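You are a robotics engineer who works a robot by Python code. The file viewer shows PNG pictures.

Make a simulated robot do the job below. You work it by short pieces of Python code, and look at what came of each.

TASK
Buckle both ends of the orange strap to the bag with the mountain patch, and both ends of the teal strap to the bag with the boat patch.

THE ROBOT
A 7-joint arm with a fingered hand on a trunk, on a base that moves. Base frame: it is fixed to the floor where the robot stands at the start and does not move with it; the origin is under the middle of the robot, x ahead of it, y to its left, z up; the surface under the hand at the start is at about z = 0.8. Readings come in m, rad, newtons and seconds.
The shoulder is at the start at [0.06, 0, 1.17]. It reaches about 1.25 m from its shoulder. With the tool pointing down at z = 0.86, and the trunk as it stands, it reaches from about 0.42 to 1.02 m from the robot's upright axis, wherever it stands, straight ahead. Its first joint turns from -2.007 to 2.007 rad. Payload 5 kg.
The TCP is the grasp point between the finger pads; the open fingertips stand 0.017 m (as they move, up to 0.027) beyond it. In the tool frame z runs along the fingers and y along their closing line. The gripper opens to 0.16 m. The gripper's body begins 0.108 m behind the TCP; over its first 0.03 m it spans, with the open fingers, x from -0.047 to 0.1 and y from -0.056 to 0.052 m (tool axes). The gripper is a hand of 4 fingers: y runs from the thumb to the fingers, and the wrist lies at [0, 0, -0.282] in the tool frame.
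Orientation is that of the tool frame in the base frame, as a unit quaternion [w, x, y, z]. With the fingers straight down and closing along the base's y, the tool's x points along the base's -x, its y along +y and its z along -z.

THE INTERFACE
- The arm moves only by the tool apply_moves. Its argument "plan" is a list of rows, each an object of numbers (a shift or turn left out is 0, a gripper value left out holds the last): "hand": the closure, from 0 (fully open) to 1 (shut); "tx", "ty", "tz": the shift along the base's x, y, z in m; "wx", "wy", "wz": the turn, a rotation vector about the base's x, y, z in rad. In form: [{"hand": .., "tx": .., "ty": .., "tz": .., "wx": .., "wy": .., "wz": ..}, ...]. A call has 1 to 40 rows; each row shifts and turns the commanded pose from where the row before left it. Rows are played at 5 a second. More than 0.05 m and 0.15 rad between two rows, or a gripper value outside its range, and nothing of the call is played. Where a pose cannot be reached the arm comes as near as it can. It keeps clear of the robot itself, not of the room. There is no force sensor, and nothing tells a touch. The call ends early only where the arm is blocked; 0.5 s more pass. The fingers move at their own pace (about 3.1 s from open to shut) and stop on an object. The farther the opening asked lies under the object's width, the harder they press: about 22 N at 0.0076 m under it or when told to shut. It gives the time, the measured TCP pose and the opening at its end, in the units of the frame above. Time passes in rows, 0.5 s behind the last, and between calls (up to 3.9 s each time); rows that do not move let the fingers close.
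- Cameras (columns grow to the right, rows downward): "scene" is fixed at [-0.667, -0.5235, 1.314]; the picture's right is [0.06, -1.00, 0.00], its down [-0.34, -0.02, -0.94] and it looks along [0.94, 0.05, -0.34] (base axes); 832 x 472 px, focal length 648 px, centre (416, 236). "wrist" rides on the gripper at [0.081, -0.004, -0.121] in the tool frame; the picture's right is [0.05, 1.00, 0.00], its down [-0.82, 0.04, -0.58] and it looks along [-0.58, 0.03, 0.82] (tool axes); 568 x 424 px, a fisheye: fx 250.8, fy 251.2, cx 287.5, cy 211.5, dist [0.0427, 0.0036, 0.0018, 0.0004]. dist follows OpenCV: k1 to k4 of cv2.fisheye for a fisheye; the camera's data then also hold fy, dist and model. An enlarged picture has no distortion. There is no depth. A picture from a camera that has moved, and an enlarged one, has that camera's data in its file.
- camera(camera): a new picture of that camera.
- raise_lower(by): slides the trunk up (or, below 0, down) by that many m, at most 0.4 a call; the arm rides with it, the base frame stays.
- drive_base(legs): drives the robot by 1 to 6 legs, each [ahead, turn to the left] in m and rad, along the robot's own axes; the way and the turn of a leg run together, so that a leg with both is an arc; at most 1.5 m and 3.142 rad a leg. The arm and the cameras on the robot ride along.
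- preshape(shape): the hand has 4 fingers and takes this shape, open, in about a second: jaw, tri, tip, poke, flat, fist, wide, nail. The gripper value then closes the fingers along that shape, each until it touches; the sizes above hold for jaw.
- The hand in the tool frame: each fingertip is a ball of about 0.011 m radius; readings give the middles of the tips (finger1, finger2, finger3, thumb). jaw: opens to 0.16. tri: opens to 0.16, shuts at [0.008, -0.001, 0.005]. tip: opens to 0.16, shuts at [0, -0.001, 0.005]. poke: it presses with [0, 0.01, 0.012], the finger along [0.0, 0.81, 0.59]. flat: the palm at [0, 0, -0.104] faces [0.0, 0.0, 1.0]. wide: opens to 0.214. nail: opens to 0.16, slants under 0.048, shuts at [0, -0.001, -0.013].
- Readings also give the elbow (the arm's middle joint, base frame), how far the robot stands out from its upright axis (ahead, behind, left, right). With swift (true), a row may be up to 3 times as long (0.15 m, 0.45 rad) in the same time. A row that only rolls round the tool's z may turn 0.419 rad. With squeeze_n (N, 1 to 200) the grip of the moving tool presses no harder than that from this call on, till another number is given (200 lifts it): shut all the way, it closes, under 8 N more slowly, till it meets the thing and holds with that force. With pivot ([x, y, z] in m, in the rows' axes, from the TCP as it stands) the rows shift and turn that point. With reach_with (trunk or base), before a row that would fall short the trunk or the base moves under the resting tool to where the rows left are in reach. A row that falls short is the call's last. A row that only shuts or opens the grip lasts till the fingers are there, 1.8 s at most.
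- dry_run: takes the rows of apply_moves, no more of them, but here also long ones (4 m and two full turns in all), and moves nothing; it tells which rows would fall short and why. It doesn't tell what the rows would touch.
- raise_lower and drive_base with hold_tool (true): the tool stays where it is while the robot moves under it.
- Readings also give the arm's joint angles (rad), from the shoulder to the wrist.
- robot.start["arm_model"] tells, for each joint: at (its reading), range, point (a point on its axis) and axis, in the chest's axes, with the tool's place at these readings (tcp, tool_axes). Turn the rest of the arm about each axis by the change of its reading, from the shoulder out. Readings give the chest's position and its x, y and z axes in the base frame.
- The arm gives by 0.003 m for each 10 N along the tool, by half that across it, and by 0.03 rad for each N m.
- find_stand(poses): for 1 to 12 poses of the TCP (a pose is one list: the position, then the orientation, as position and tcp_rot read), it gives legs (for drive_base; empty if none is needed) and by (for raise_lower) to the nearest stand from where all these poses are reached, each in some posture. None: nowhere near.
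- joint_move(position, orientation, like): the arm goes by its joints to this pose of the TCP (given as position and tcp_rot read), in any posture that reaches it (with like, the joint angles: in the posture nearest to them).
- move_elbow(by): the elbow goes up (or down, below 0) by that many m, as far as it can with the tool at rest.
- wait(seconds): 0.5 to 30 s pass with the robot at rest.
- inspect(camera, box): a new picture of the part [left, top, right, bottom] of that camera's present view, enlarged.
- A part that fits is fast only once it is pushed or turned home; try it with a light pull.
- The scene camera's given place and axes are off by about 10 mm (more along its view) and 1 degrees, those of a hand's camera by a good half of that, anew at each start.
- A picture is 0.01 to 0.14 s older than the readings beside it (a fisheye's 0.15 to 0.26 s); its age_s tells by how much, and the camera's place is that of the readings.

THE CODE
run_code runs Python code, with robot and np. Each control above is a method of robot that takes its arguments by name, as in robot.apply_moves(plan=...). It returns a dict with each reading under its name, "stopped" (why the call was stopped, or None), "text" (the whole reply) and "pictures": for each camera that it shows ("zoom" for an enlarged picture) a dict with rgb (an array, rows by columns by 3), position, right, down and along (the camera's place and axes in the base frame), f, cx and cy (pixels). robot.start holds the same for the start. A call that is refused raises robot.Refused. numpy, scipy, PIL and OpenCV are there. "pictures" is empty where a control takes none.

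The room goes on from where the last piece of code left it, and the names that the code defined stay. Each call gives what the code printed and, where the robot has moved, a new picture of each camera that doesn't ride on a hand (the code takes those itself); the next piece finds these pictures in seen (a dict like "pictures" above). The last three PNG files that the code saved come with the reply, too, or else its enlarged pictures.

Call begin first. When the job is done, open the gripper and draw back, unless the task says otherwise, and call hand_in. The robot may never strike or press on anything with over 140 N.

Request:
begin()

```text
The code runs in /workdir/runs/start0.
time: 0.0
position: [0.5842, -0.2952, 1.0561]
tcp_rot: [0.001, 0.0, 1.0, 0.0]
gripper_width: 0.1599
shape: jaw
fingertips: [[0.0303, 0.09, 0.0078], [-0.0009, 0.0904, 0.0071], [-0.0304, 0.0898, 0.0069], [-0.0008, -0.0921, 0.0039]]
joint angles: [0.871, 0.422, 0.44, 1.915, -0.234, 0.853, -1.88]
elbow: [0.2296, -0.1737, 1.6099]
trunk travel left (down, up): [-0.525, 0.465]
robot x, y, heading: [0.001, -0.0011, 0.003]
stands out: [0.647, 0.31, 0.35, 0.403]
chest position: [-0.0005, -0.0, 1.169]
chest axes: [[1.0, 0.0, -0.0001], [0.0, 1.0, 0.0001], [0.0001, -0.0001, 1.0]]
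at 0 s; pictures: scene
```

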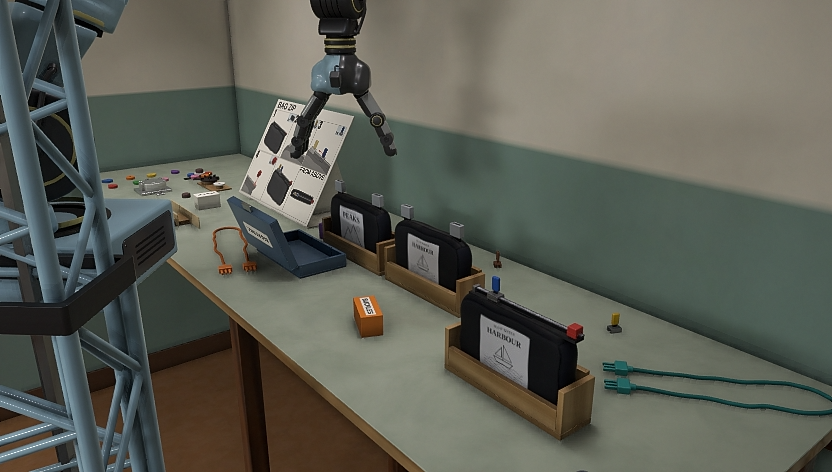

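```python
import numpy as np
from PIL import Image
print(robot.start.keys())
print(robot.start['arm_model'])
p=robot.start['pictures']['scene']
print({k:v for k,v in p.items() if k!='rgb'})
r=robot.inspect(camera='scene',box=[310,160,510,320]); Image.fromarray(r['pictures']['zoom']['rgb']).save('a.png')
r=robot.inspect(camera='scene',box=[430,250,650,450]); Image.fromarray(r['pictures']['zoom']['rgb']).save('b.png')
r=robot.camera(camera='wrist'); Image.fromarray(r['pictures']['wrist']['rgb']).save('c.png')
print(r['text'])
print({k:v for k,v in r['pictures']['wrist'].items() if k!='rgb'})
```

```text
dict_keys(['stopped', 'text', 'time', 'position', 'tcp_rot', 'gripper_width', 'shape', 'fingertips', 'joint angles', 'elbow', 'trunk travel left (down, up)', 'robot x, y, heading', 'stands out', 'chest position', 'chest axes', 'pictures', 'arm_model'])
{'at': [0.8704, 0.4222, 0.4407, 1.91515, -0.23387, 0.85416, -1.87972], 'range': [[-1.95477, 1.95477], [-0.31416, 2.70526], [-2.56563, 2.56563], [0.03491, 2.56563], [-2.86234, 2.86234], [-2.00713, 2.00713], [-3.00197, 3.00197]], 'point': [[0.0599, 0.0001, -0.0999], [0.0599, 0.0001, 0.0001], [0.0995, -0.0468, 0.1367], [0.2288, -0.1716, 0.4395], [0.3579, -0.2234, 0.3743], [0.583, -0.2953, 0.1685], [0.583, -0.2953, 0.0985]], 'axis': [[0.0001, -0.0001, -1.0], [0.7646, 0.6445, 0.0], [0.264, -0.3132, 0.9123], [0.4409, 0.8804, 0.1747], [0.7184, -0.2294, -0.6568], [0.3042, 0.9526, 0.0], [0.0001, -0.0001, -1.0]], 'slides': [False, False, False, False, False, False, False], 'tcp': [0.5831, -0.2953, -0.1132], 'tool_axes': [[-1.0, 0.0001, -0.0001], [0.0001, 1.0, -0.0001], [0.0001, -0.0001, -1.0]]}
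{'position': array([-0.667 , -0.5235,  1.314 ]), 'right': array([ 0.058 , -0.9983,  0.    ]), 'down': array([-0.3373, -0.0196, -0.9412]), 'along': array([ 0.9396,  0.0546, -0.3379]), 'f': 648.4, 'cx': 416.0, 'cy': 236.0, 'age_s': 0.056}
taken
{'position': array([ 0.5021, -0.2985,  1.1768]), 'right': array([-5.150e-02,  9.987e-01, -3.000e-04]), 'down': array([0.8148, 0.0423, 0.5783]), 'along': array([ 0.5775,  0.0296, -0.8159]), 'f': 250.8, 'cx': 287.5, 'cy': 211.5, 'fy': 251.2, 'dist': array([0.0427, 0.0036, 0.0018, 0.0004]), 'model': 'fisheye', 'age_s': 0.227}
at 0 s; pictures: a.png, b.png, c.png
```

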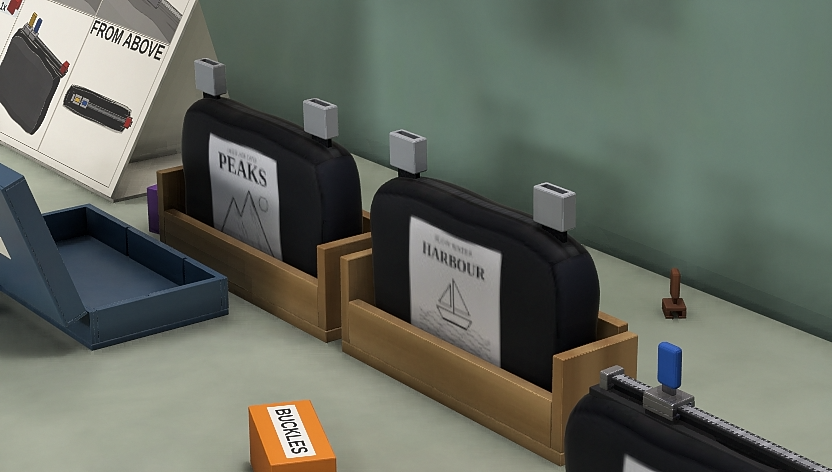

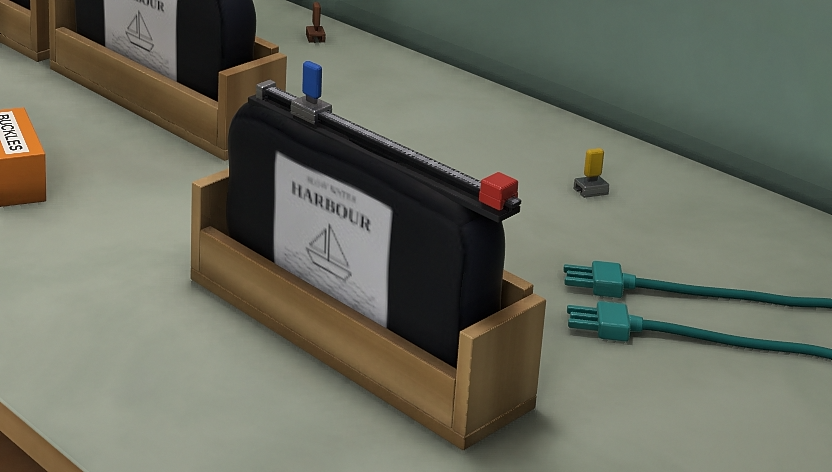

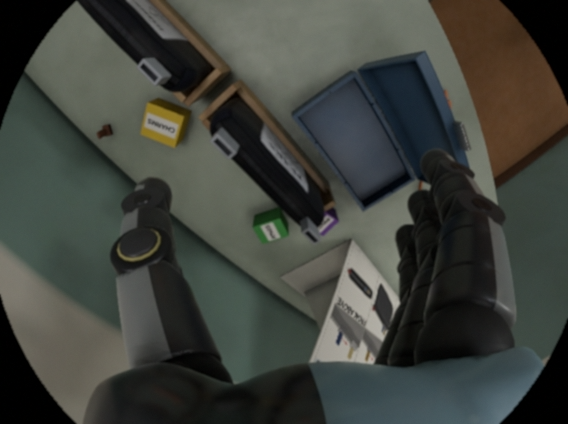

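```python
def zoom(cam,box,name):
    r=robot.inspect(camera=cam,box=box); p=r['pictures']['zoom']; Image.fromarray(p['rgb']).save(name); return p
z1=zoom('scene',[190,205,290,290],'a.png')
z2=zoom('scene',[580,320,832,460],'b.png')
z3=zoom('scene',[220,90,380,230],'c.png')
print({k:v for k,v in z1.items() if k!='rgb'}, z1['rgb'].shape)
```

```text
{'position': array([-0.667 , -0.5235,  1.314 ]), 'right': array([ 0.058 , -0.9983,  0.    ]), 'down': array([-0.3373, -0.0196, -0.9412]), 'along': array([ 0.9396,  0.0546, -0.3379]), 'f': 3600.6, 'cx': 1393.3, 'cy': 172.1, 'age_s': 0.056} (472, 832, 3)
at 0 s; pictures: a.png, b.png, c.png
```

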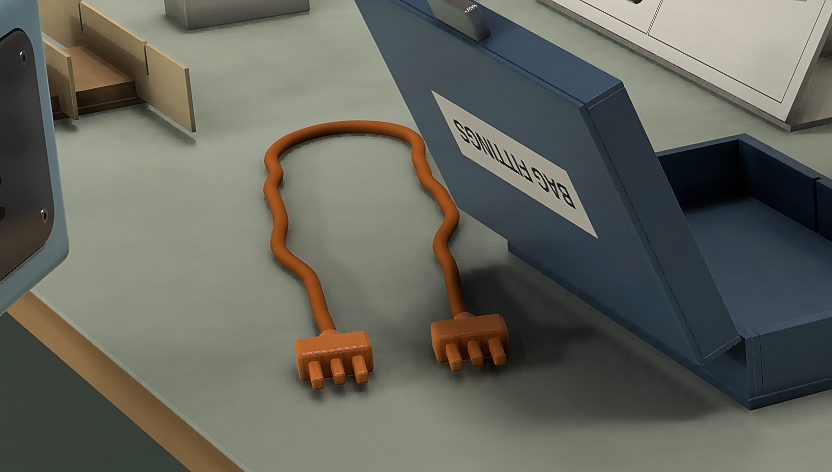

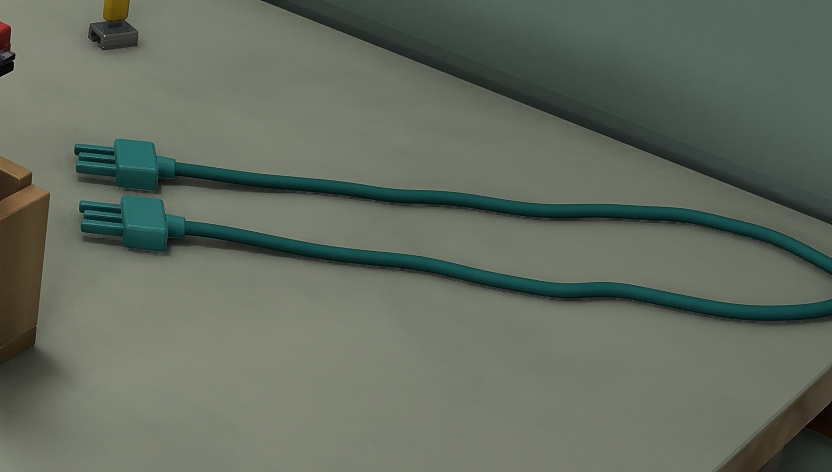

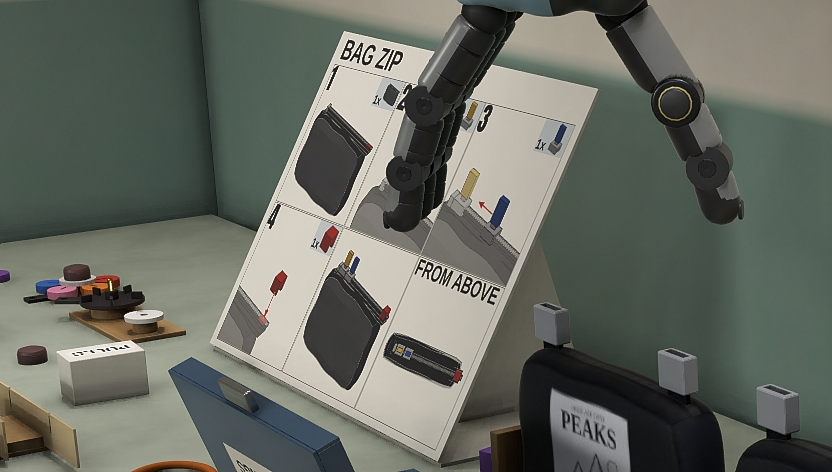

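```python
import cv2
from scipy.spatial.transform import Rotation as Rot
np.set_printoptions(precision=4,suppress=True,linewidth=150)
def ray(p,u,v):
    if p.get('model')=='fisheye':
        K=np.array([[p['f'],0,p['cx']],[0,p['fy'],p['cy']],[0,0,1.]])
        xd=(u-p['cx'])/p['f']; yd=(v-p['cy'])/p['fy']; rd=np.hypot(xd,yd); th=rd; k=p['dist']
        for i in range(20):
            th=rd/(1+k[0]*th**2+k[1]*th**4+k[2]*th**6+k[3]*th**8)
        d=np.array([np.sin(th)*xd/max(rd,1e-9),np.sin(th)*yd/max(rd,1e-9),np.cos(th)])
    else:
        d=np.array([(u-p['cx'])/p['f'],(v-p['cy'])/p['f'],1.])
    d=d[0]*np.array(p['right'])+d[1]*np.array(p['down'])+d[2]*np.array(p['along'])
    return np.array(p['position']),d/np.linalg.norm(d)
def onz(p,u,v,z=0.8):
    o,d=ray(p,u,v); return o+d*(z-o[2])/d[2]
def proj(p,X):
    X=np.array(X)-p['position']; c=np.array([X@p['right'],X@p['down'],X@p['along']])
    if p.get('model')=='fisheye':
        r=np.hypot(c[0],c[1]); th=np.arctan2(r,c[2]); k=p['dist']
        rd=th*(1+k[0]*th**2+k[1]*th**4+k[2]*th**6+k[3]*th**8)
        return np.array([p['cx']+p['f']*rd*c[0]/r,p['cy']+p['fy']*rd*c[1]/r])
    return np.array([p['cx']+p['f']*c[0]/c[2],p['cy']+p['f']*c[1]/c[2]])
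def tri(obs):
    A=np.zeros((3,3)); b=np.zeros(3); rs=[]
    for p,u,v in obs:
        o,d=ray(p,u,v); M=np.eye(3)-np.outer(d,d); A+=M; b+=M@o; rs.append((o,M))
    X=np.linalg.solve(A,b); return X,[round(float(np.linalg.norm(M@(X-o))),4) for o,M in rs]
S=robot.start['pictures']['scene']
W0=robot.camera(camera='wrist')['pictures']['wrist']
for n,(u,v) in dict(edge1=(170,260),edge2=(420,470),wall1=(242,154),wall2=(830,386),end=(790,468),or1=(225,270),or2=(250,267),orloop=(228,228),teal1=(620,368),teal2=(623,386),tealloop=(830,405),box=(370,335),zipc=(560,440),zipc2=(445,372),harb=(456,317),harb2=(385,281),peaks=(380,276),peaks2=(320,242),case=(301,278),case2=(346,266)).items():
    print(n,onz(S,u,v))
print(tri([(S,457,224),(W0,150,70)]))
print(tri([(S,377,195),(W0,222,144)]))
print(tri([(S,339,181),(W0,311,233)]))
print(tri([(S,497,264),(W0,102,133)]))
```

```text
edge1 [0.5811 0.0731 0.8   ]
edge2 [-0.0463 -0.4921  0.8   ]
wall1 [1.6032 0.2397 0.8   ]
wall2 [ 0.1643 -1.0668  0.8   ]
end [-0.0176 -0.9259  0.8   ]
or1 [ 0.534  -0.0621  0.8   ]
or2 [ 0.5527 -0.1084  0.8   ]
orloop [0.7932 0.0189 0.8   ]
teal1 [ 0.1961 -0.7793  0.8   ]
teal2 [ 0.1471 -0.772   0.8   ]
tealloop [ 0.1162 -1.0416  0.8   ]
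box [ 0.2764 -0.3928  0.8   ]
zipc [ 0.0191 -0.664   0.8   ]
zipc2 [ 0.1697 -0.5179  0.8   ]
harb [ 0.3498 -0.5341  0.8   ]
harb2 [ 0.4974 -0.3948  0.8   ]
peaks [ 0.5215 -0.3822  0.8   ]
peaks2 [ 0.709  -0.2236  0.8   ]
case [ 0.5024 -0.2266  0.8   ]
case2 [ 0.5696 -0.3059  0.8   ]
(array([ 0.5209, -0.4998,  0.892 ]), [0.0394, 0.0394])
(array([ 0.5899, -0.3651,  0.9461]), [0.0066, 0.0066])
(array([ 0.6952, -0.268 ,  0.9481]), [0.0076, 0.0076])
(array([ 0.6142, -0.6233,  0.7964]), [0.0034, 0.0034])
at 0 s; pictures: none, as the robot has not moved
```

```python
U=np.array([0.743,0.669,0]);U/=np.linalg.norm(U);N=np.array([U[1],-U[0],0]);Z=np.array([0,0,1.])
def T(u,n,z): return U*u+N*n+Z*z
def un(X): return np.array([X@U,X@N,X[2]])
def q2R(q): return Rot.from_quat([q[1],q[2],q[3],q[0]]).as_matrix()
def R2q(R):
    q=Rot.from_matrix(R).as_quat(); return [float(q[3]),float(q[0]),float(q[1]),float(q[2])]
st={}
def upd(r):
    st['p']=np.array(r['position']); st['R']=q2R(r['tcp_rot']); st['r']=r
    if r.get('stopped'): print('STOPPED',r['stopped'], r['text'])
    return r
upd(robot.start)
def show():
    r=st['r']; print('t',r['time'],'pos',st['p'],'un',un(st['p']),'w',r['gripper_width'],'q',r['joint angles'],'elb',r['elbow'])
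def rows_to(p0,R0,p1,R1,step=0.04,rstep=0.12,hand=None):
    dp=np.array(p1)-p0; w=Rot.from_matrix(R1@R0.T).as_rotvec()
    n=int(max(1,np.ceil(np.linalg.norm(dp)/step),np.ceil(np.linalg.norm(w)/rstep)))
    rows=[]
    for i in range(n):
        d=dict(tx=dp[0]/n,ty=dp[1]/n,tz=dp[2]/n,wx=w[0]/n,wy=w[1]/n,wz=w[2]/n)
        d={k:float(v) for k,v in d.items()}
        if hand is not None: d['hand']=float(hand)
        rows.append(d)
    return rows
def play(rows,**kw):
    for i in range(0,len(rows),40):
        r=upd(robot.apply_moves(plan=rows[i:i+40],**kw))
        if r.get('stopped'): break
    return r
def goto(p=None,R=None,step=0.04,rstep=0.12,hand=None,**kw):
    p=st['p'] if p is None else np.array(p); R=st['R'] if R is None else R
    r=play(rows_to(st['p'],st['R'],p,R,step,rstep,hand),**kw)
    e=st['p']-p; er=Rot.from_matrix(st['R']@R.T).magnitude()
    if np.linalg.norm(e)>0.003 or er>0.02: print('goto err',e,er)
    return r
def grip(h,n=2,**kw):
    return play([{'hand':float(h)}]*n,**kw)
def wpic(name=None,scale=2):
    p=robot.camera(camera='wrist')['pictures']['wrist']
    if name: Image.fromarray(p['rgb']).resize((568*scale,424*scale),Image.LANCZOS).save(name)
    return p
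def tips():
    return (np.array(st['r']['fingertips']))
r=upd(robot.preshape(shape='tip')); print(r['text'])
for h in [0.5,0.7,0.8]:
    grip(h); print(h,st['r']['gripper_width'],tips().tolist())
zoom('scene',[260,20,420,180],'a.png')
wpic('b.png')
```

```text
time: 0.9
position: [0.5842, -0.2951, 1.0562]
tcp_rot: [0.001, 0.0, 1.0, 0.0]
gripper_width: 0.1599
shape: tip
fingertips: [[0.0302, 0.1221, -0.0134], [-0.0009, 0.0904, 0.0071], [-0.0297, 0.1224, -0.0141], [-0.0001, -0.0934, 0.0035]]
joint angles: [0.871, 0.422, 0.442, 1.915, -0.234, 0.853, -1.88]
elbow: [0.2296, -0.1737, 1.6099]
trunk travel left (down, up): [-0.525, 0.465]
robot x, y, heading: [0.001, -0.0011, 0.003]
stands out: [0.647, 0.31, 0.35, 0.404]
chest position: [-0.0005, -0.0, 1.169]
chest axes: [[1.0, 0.0, -0.0001], [0.0, 1.0, 0.0001], [0.0001, -0.0001, 1.0]]
0.5 0.0798 [[0.0302, 0.1242, -0.0151], [0.0002, 0.0486, 0.0058], [-0.0303, 0.1239, -0.0148], [0.0003, -0.0543, 0.0041]]
0.7 0.0465 [[0.0302, 0.1242, -0.0151], [0.0002, 0.0339, 0.0064], [-0.0303, 0.1239, -0.0148], [-0.0001, -0.0363, 0.0039]]
0.8 0.0304 [[0.0294, 0.1229, -0.0126], [0.0005, 0.0238, 0.0056], [-0.0306, 0.1228, -0.0129], [-0.0003, -0.0269, 0.0046]]
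at 6 s; pictures: scene, a.png, b.png
```

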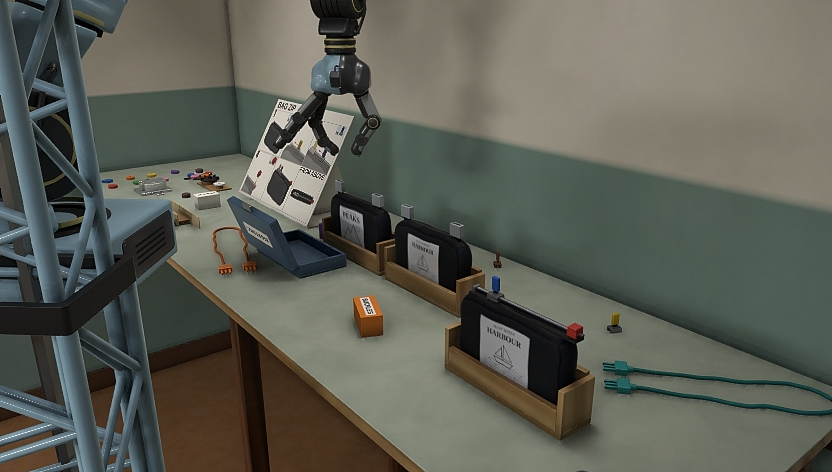

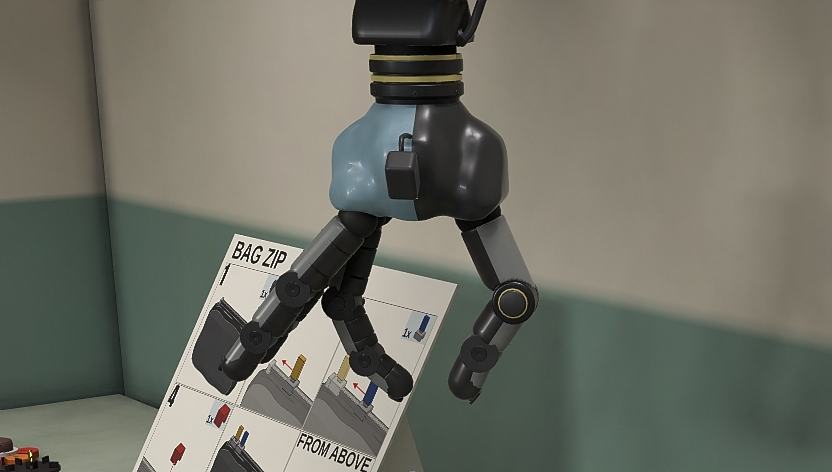

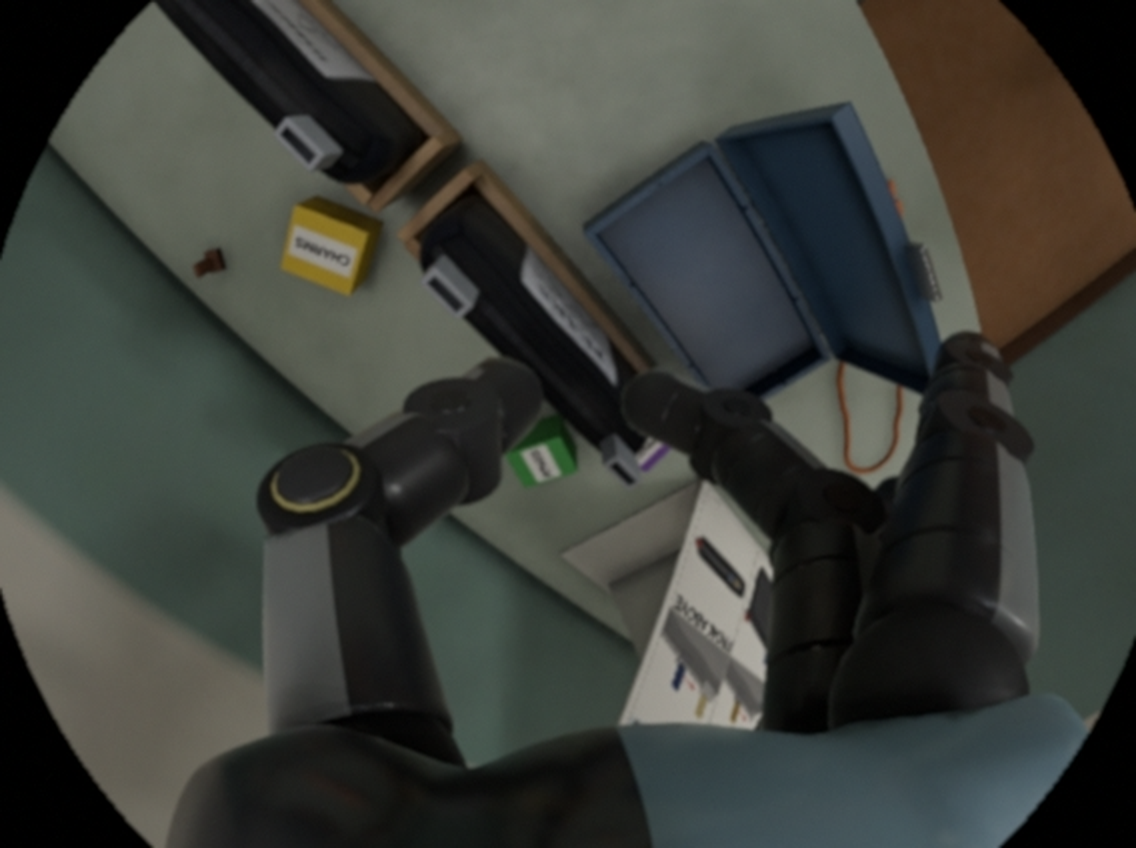

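```python
def Rt(a,tilt):
    # a: horizontal direction the fingers lean toward (camera on that side, +x); tilt from vertical
    a=np.array(a,float); a[2]=0; a/=np.linalg.norm(a)
    z=np.sin(tilt)*a-np.cos(tilt)*Z; x=np.cos(tilt)*a+np.sin(tilt)*Z
    return np.column_stack([x,np.cross(z,x),z])
def dry(p,R):
    dp=np.array(p)-st['p']; w=Rot.from_matrix(R@st['R'].T).as_rotvec()
    r=robot.dry_run(plan=[dict(tx=float(dp[0]),ty=float(dp[1]),tz=float(dp[2]),wx=float(w[0]),wy=float(w[1]),wz=float(w[2]))]); print(r['text'])
grip(0.0)
V={}
R0=Rt(-N,0)
goto(T(0.27,0.62,1.08),R0); show()
V['a']=wpic('a.png')
goto(T(0.03,0.62,1.08),R0); show()
V['b']=wpic('b.png')
goto(T(-0.3,0.70,1.08),R0); show()
V['c']=wpic('c.png')
```

```text
t 10.5 pos [ 0.6153 -0.2798  1.0813] un [0.27   0.6196 1.0813] w 0.1601 q [0.679, 0.407, 0.264, 1.841, -0.129, 0.911, -1.089] elb [0.2537, -0.1394, 1.6107]
t 12.3 pos [ 0.438  -0.4419  1.0791] un [0.0298 0.6215 1.0791] w 0.1601 q [1.018, 0.337, 0.182, 1.946, -0.072, 0.866, -1.536] elb [0.1726, -0.1697, 1.6276]
t 14.5 pos [ 0.2432 -0.7222  1.0806] un [-0.3025  0.6994  1.0806] w 0.1601 q [1.393, 0.62, 0.105, 1.471, -0.065, 1.059, -2.011] elb [0.1222, -0.3193, 1.5506]
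at 14 s; pictures: scene, a.png, b.png, c.png
```

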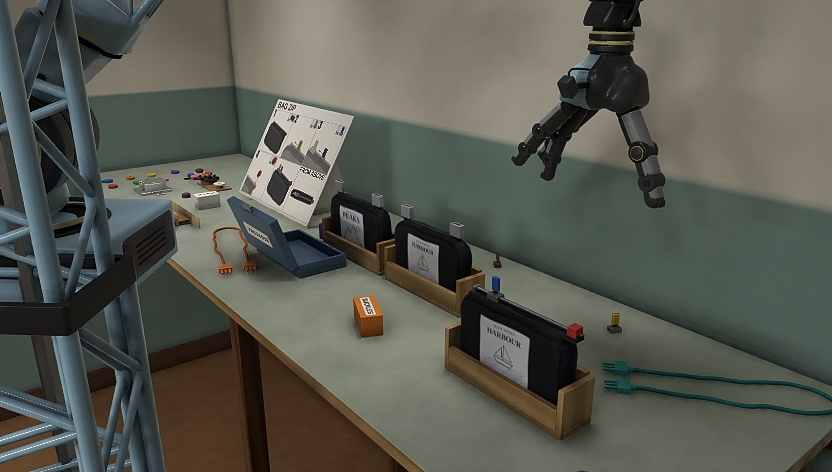

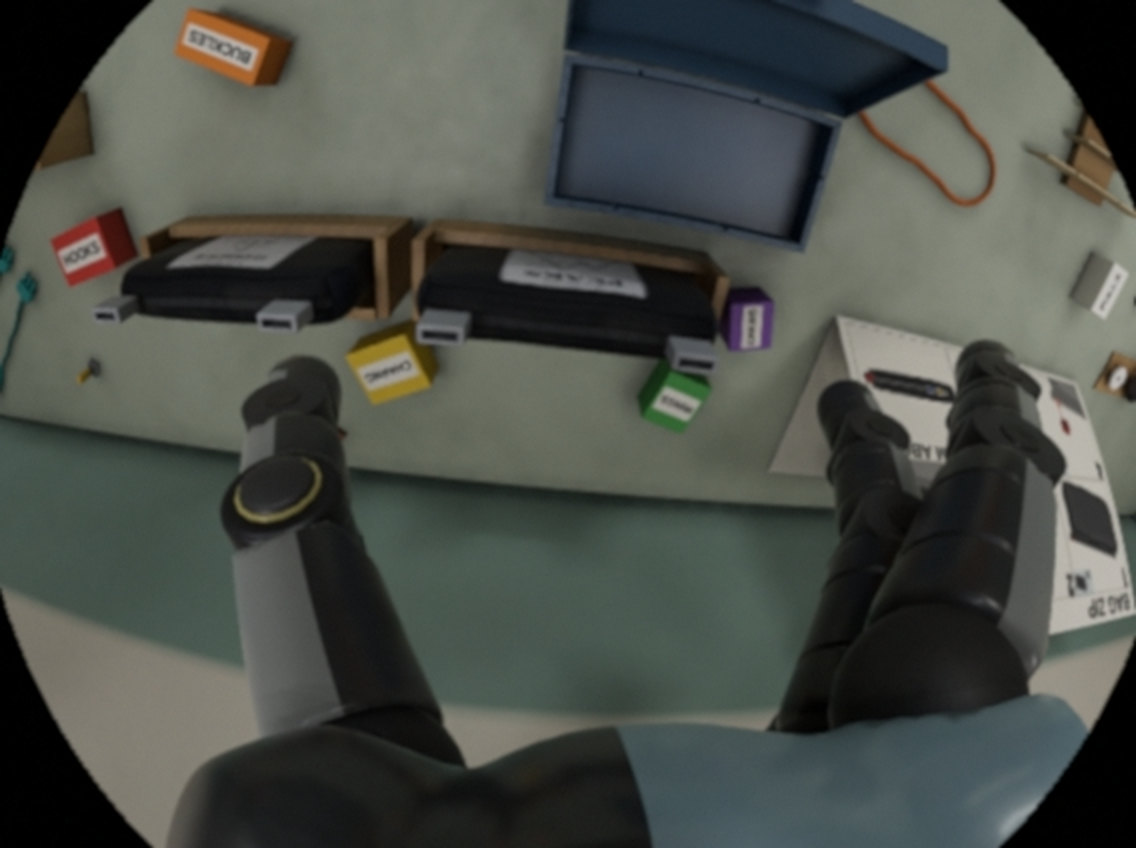

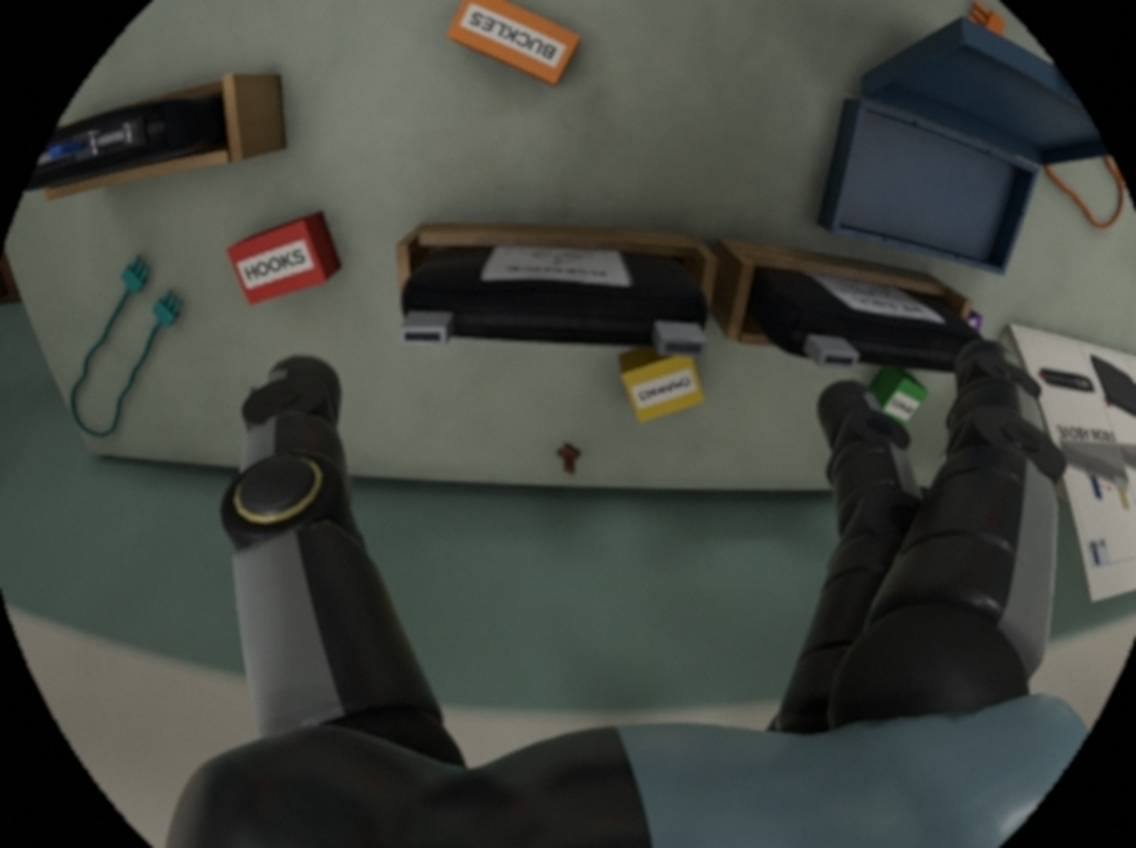

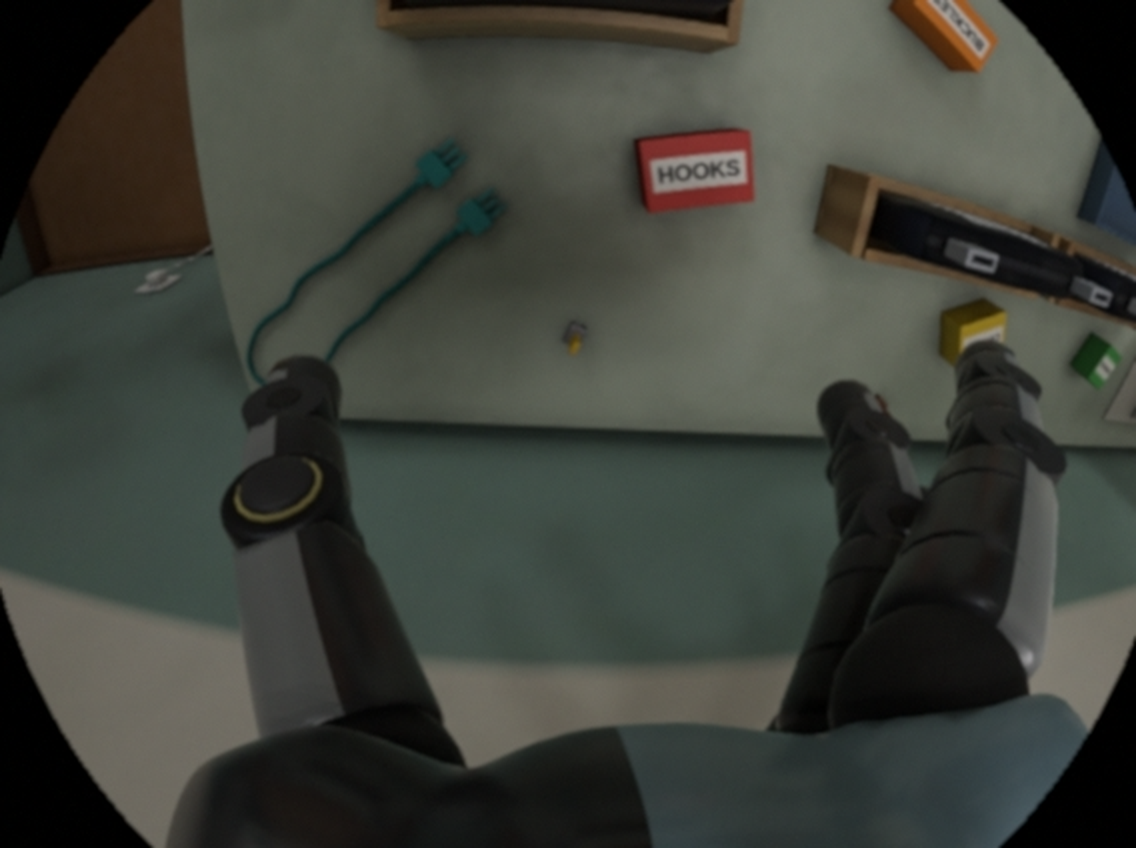

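```python
def wz(X,half=30,name=None,p=None):
    p=p or wpic()
    u,v=proj(p,X); hw=half*568/424
    box=[int(round(u-hw)),int(round(v-half)),int(round(u+hw)),int(round(v+half))]
    box=[max(box[0],0),max(box[1],0),min(box[2],568),min(box[3],424)]
    q=robot.inspect(camera='wrist',box=box)['pictures']['zoom']
    if name: Image.fromarray(q['rgb']).save(name)
    return q
def sz(X,half=40,name=None):
    u,v=proj(S,X); hw=half*832/472
    box=[int(round(u-hw)),int(round(v-half)),int(round(u+hw)),int(round(v+half))]
    box=[max(box[0],0),max(box[1],0),min(box[2],832),min(box[3],472)]
    q=robot.inspect(camera='scene',box=box)['pictures']['zoom']
    if name: Image.fromarray(q['rgb']).save(name)
    return q
h=lambda *a:[x/2 for x in a]
sk={}
sk['H1']=tri([(V['a'],*h(108,316)),(V['b'],*h(425,334)),(V['c'],*h(983,261))])
sk['H2']=tri([(V['a'],*h(279,323)),(V['b'],*h(681,346)),(V['c'],*h(1099,297))])
sk['P1']=tri([(V['a'],*h(440,334)),(V['b'],*h(837,358))])
print({k:(un(v[0]),v[1]) for k,v in sk.items()})
print('P2',un(onz(V['a'],*h(695,366),sk['P1'][0][2])))
print('slider',[un(x) if i==0 else x for i,x in enumerate(tri([(V['a'],*h(95,367)),(V['c'],*h(576,330))]))])
for n,uv in dict(t1=(437,169),t2=(476,216),loop=(255,370),hooks1=(637,138),hooks2=(754,202),zipA=(385,28),zipB=(737,45)).items(): print(n,un(onz(V['c'],*h(*uv),0.807)))
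q=wz(onz(V['c'],*h(460,190),0.807),40,'a.png'); print({k:v for k,v in q.items() if k!='rgb'},q['rgb'].shape)
V['c_t']=q
V['c_H1']=wz(sk['H1'][0],30,'b.png')
```

```text
{'H1': (array([-0.0531,  0.6526,  0.9515]), [0.0134, 0.0071, 0.0073]), 'H2': (array([0.0916, 0.6586, 0.946 ]), [0.0062, 0.0041, 0.0029]), 'P1': (array([0.1948, 0.6601, 0.947 ]), [0.0012, 0.0012])}
P2 [0.3429 0.6724 0.947 ]
slider [array([-0.2949,  0.7756,  0.8151]), [0.0167, 0.0167]]
t1 [-0.4068  0.6647  0.807 ]
t2 [-0.3768  0.7021  0.807 ]
loop [-0.6132  0.8468  0.807 ]
hooks1 [-0.2574  0.636   0.807 ]
hooks2 [-0.1595  0.6744  0.807 ]
zipA [-0.4449  0.5549  0.807 ]
zipB [-0.1908  0.5564  0.807 ]
{'position': array([ 0.1865, -0.6642,  1.2002]), 'right': array([0.7046, 0.7096, 0.0041]), 'down': array([ 0.5787, -0.5778,  0.5756]), 'along': array([ 0.4109, -0.4032, -0.8178]), 'f': 1086.4, 'cx': 583.3, 'cy': 862.8, 'age_s': 0.224} (568, 568, 3)
at 14 s; pictures: a.png, b.png
```

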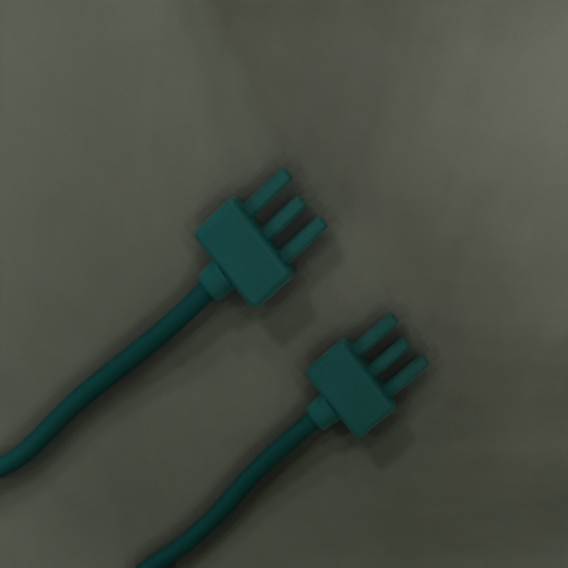

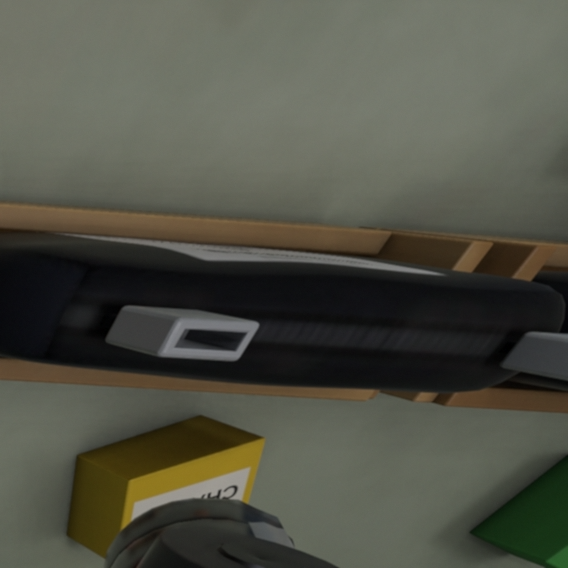

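```python
SK={'H1':T(-0.053,0.653,0.948),'H2':T(0.092,0.658,0.947),'P1':T(0.195,0.66,0.947),'P2':T(0.343,0.672,0.947)}
CAL=[]
def tag(q):
    q['tp']=st['p'].copy(); q['tR']=st['R'].copy(); return q
def settle(): upd(robot.wait(seconds=0.5))
def calshot(keys,half=22):
    settle(); p=tag(wpic()); out=[]
    for k in keys:
        u,v=proj(p,SK[k])
        if not(30<u<538 and 25<v<330): continue
        q=tag(wz(SK[k],half,p=p)); q['key']=k; q['full']=p; CAL.append(q); out.append(q)
    return out
def mosaic(qs,name,cols=3,sc=1.0):
    ims=[q['rgb'] if isinstance(q,dict) else q for q in qs]
    H=max(i.shape[0] for i in ims); W=max(i.shape[1] for i in ims); rows=(len(ims)+cols-1)//cols
    M=np.zeros((rows*H,min(cols,len(ims))*W,3),np.uint8)
    for i,im in enumerate(ims): M[i//cols*H:i//cols*H+im.shape[0],i%cols*W:i%cols*W+im.shape[1]]=im
    im=Image.fromarray(M)
    if sc!=1: im=im.resize((int(im.width*sc),int(im.height*sc)),Image.LANCZOS)
    im.save(name)
goto(T(0.02,0.70,1.05),R0); calshot(['H1','H2','P1'])
goto(T(0.02,0.60,1.03),Rt(-N,np.radians(-30))); calshot(['H1','H2','P1'])
show()
mosaic(CAL,'a.png')
print([(q['key'],q['f']) for q in CAL])
```

```text
goto err [ 0.0034  0.0024 -0.0025] 0.012311134376367114
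goto err [-0.0027 -0.0012 -0.0006] 0.009658281736215383
t 19.2 pos [ 0.4138 -0.4337  1.0295] un [0.0173 0.5992 1.0295] w 0.1601 q [1.061, 0.215, 0.168, 2.402, -0.077, -0.002, -1.562] elb [0.1414, -0.1276, 1.6491]
[('H1', 1865.6), ('H2', 1950.7), ('P1', 1338.1), ('H1', 2099.6), ('H2', 2118.9), ('P1', 1571.2)]
at 19 s; pictures: scene, a.png
```

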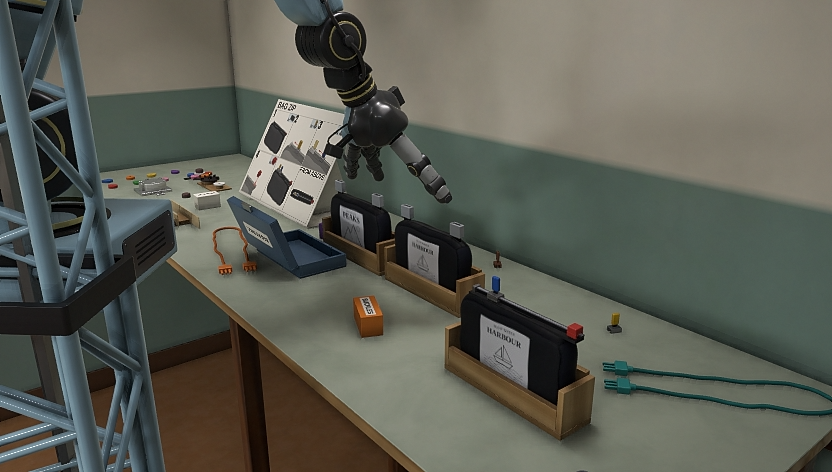

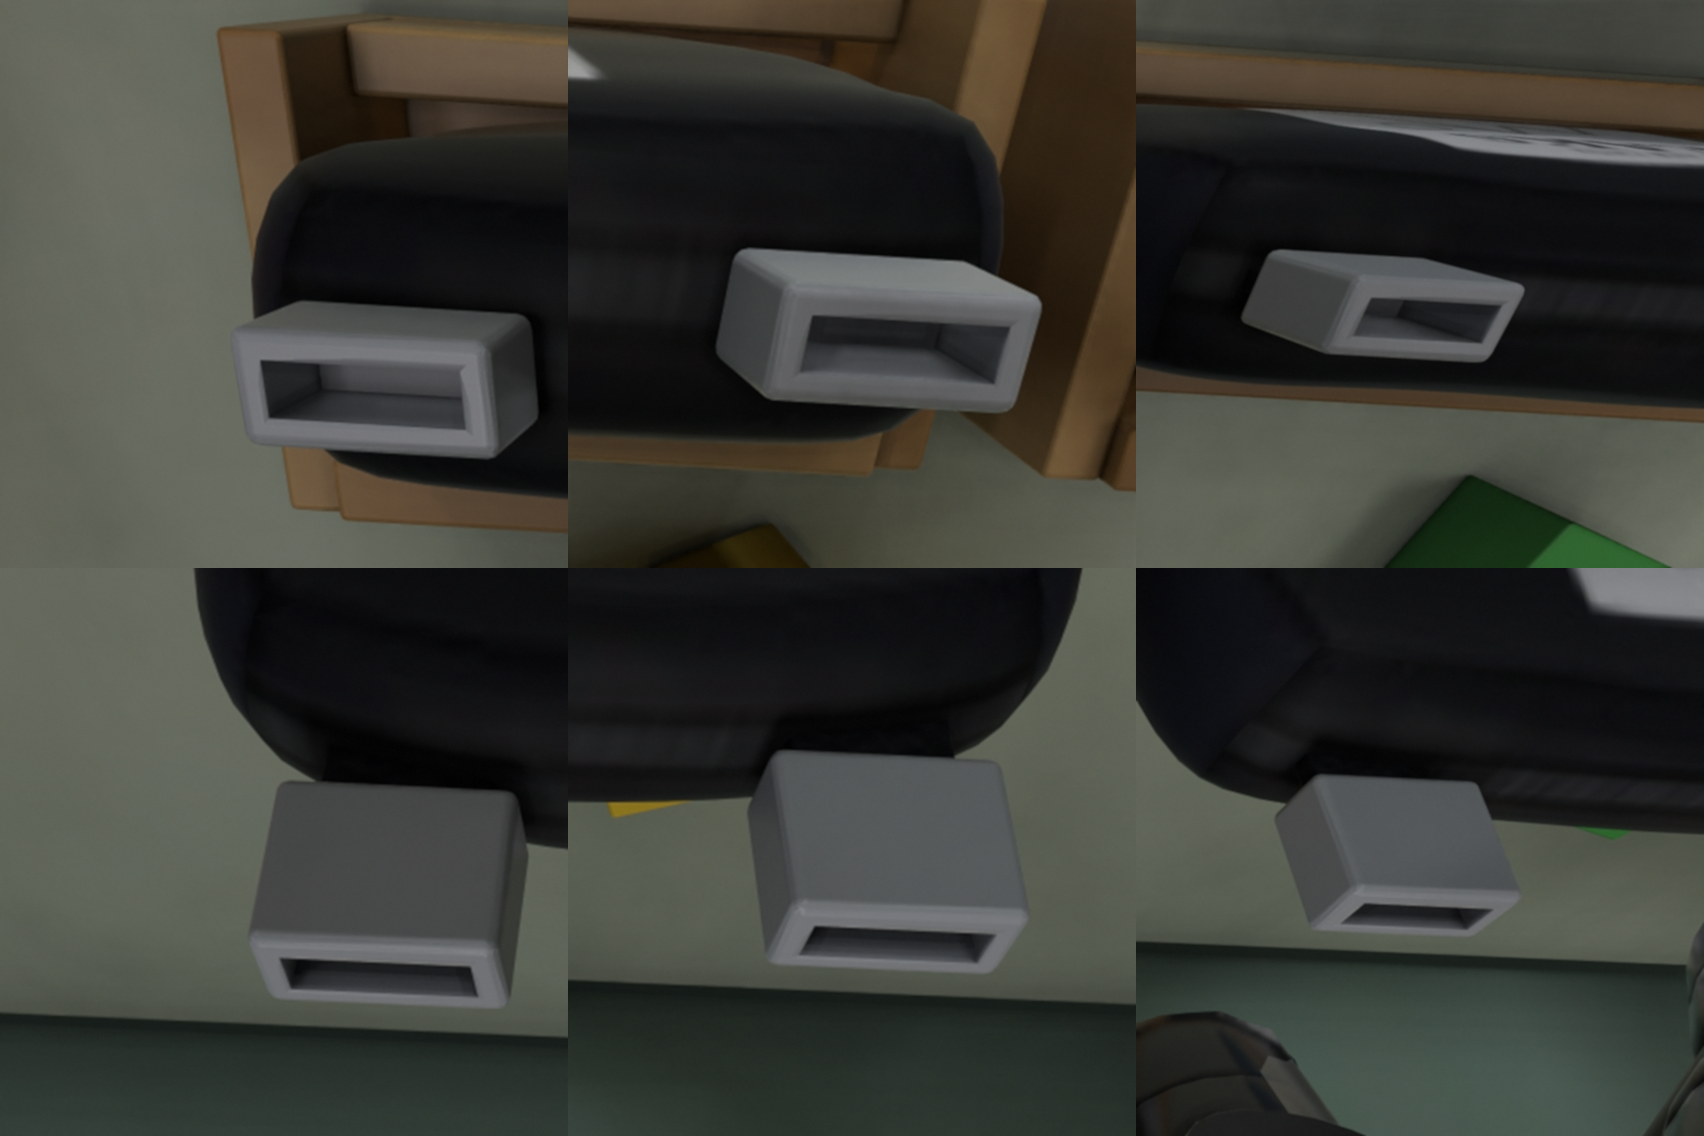

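```python
def yawv(deg): a=np.radians(deg); return U*np.cos(a)+N*np.sin(a)   # 0=+u, 90=+n
n0=len(CAL)
goto(T(0.06,0.66,1.06),Rt(yawv(-140),0)); calshot(['H1','H2','P1'])
goto(T(0.20,0.68,1.06),Rt(yawv(-40),0)); calshot(['H2','P1','P2'])
mosaic(CAL[n0:],'a.png'); n1=len(CAL)
goto(T(0.27,0.70,1.06),R0); calshot(['H2','P1','P2'])
goto(T(0.25,0.60,1.05),Rt(-N,np.radians(-22))); calshot(['H2','P1','P2'])
mosaic(CAL[n1:],'b.png')
show()
print([(i,q['key']) for i,q in enumerate(CAL)])
```

```text
t 30.5 pos [ 0.5881 -0.2802  1.0496] un [0.2496 0.6017 1.0496] w 0.1601 q [0.548, 0.271, 0.148, 2.185, -0.527, 0.387, -0.689] elb [0.2098, -0.0848, 1.6404]
[(0, 'H1'), (1, 'H2'), (2, 'P1'), (3, 'H1'), (4, 'H2'), (5, 'P1'), (6, 'H1'), (7, 'H2'), (8, 'P1'), (9, 'H2'), (10, 'P1'), (11, 'P2'), (12, 'H2'), (13, 'P1'), (14, 'P2'), (15, 'H2'), (16, 'P1'), (17, 'P2')]
at 31 s; pictures: scene, a.png, b.png
```

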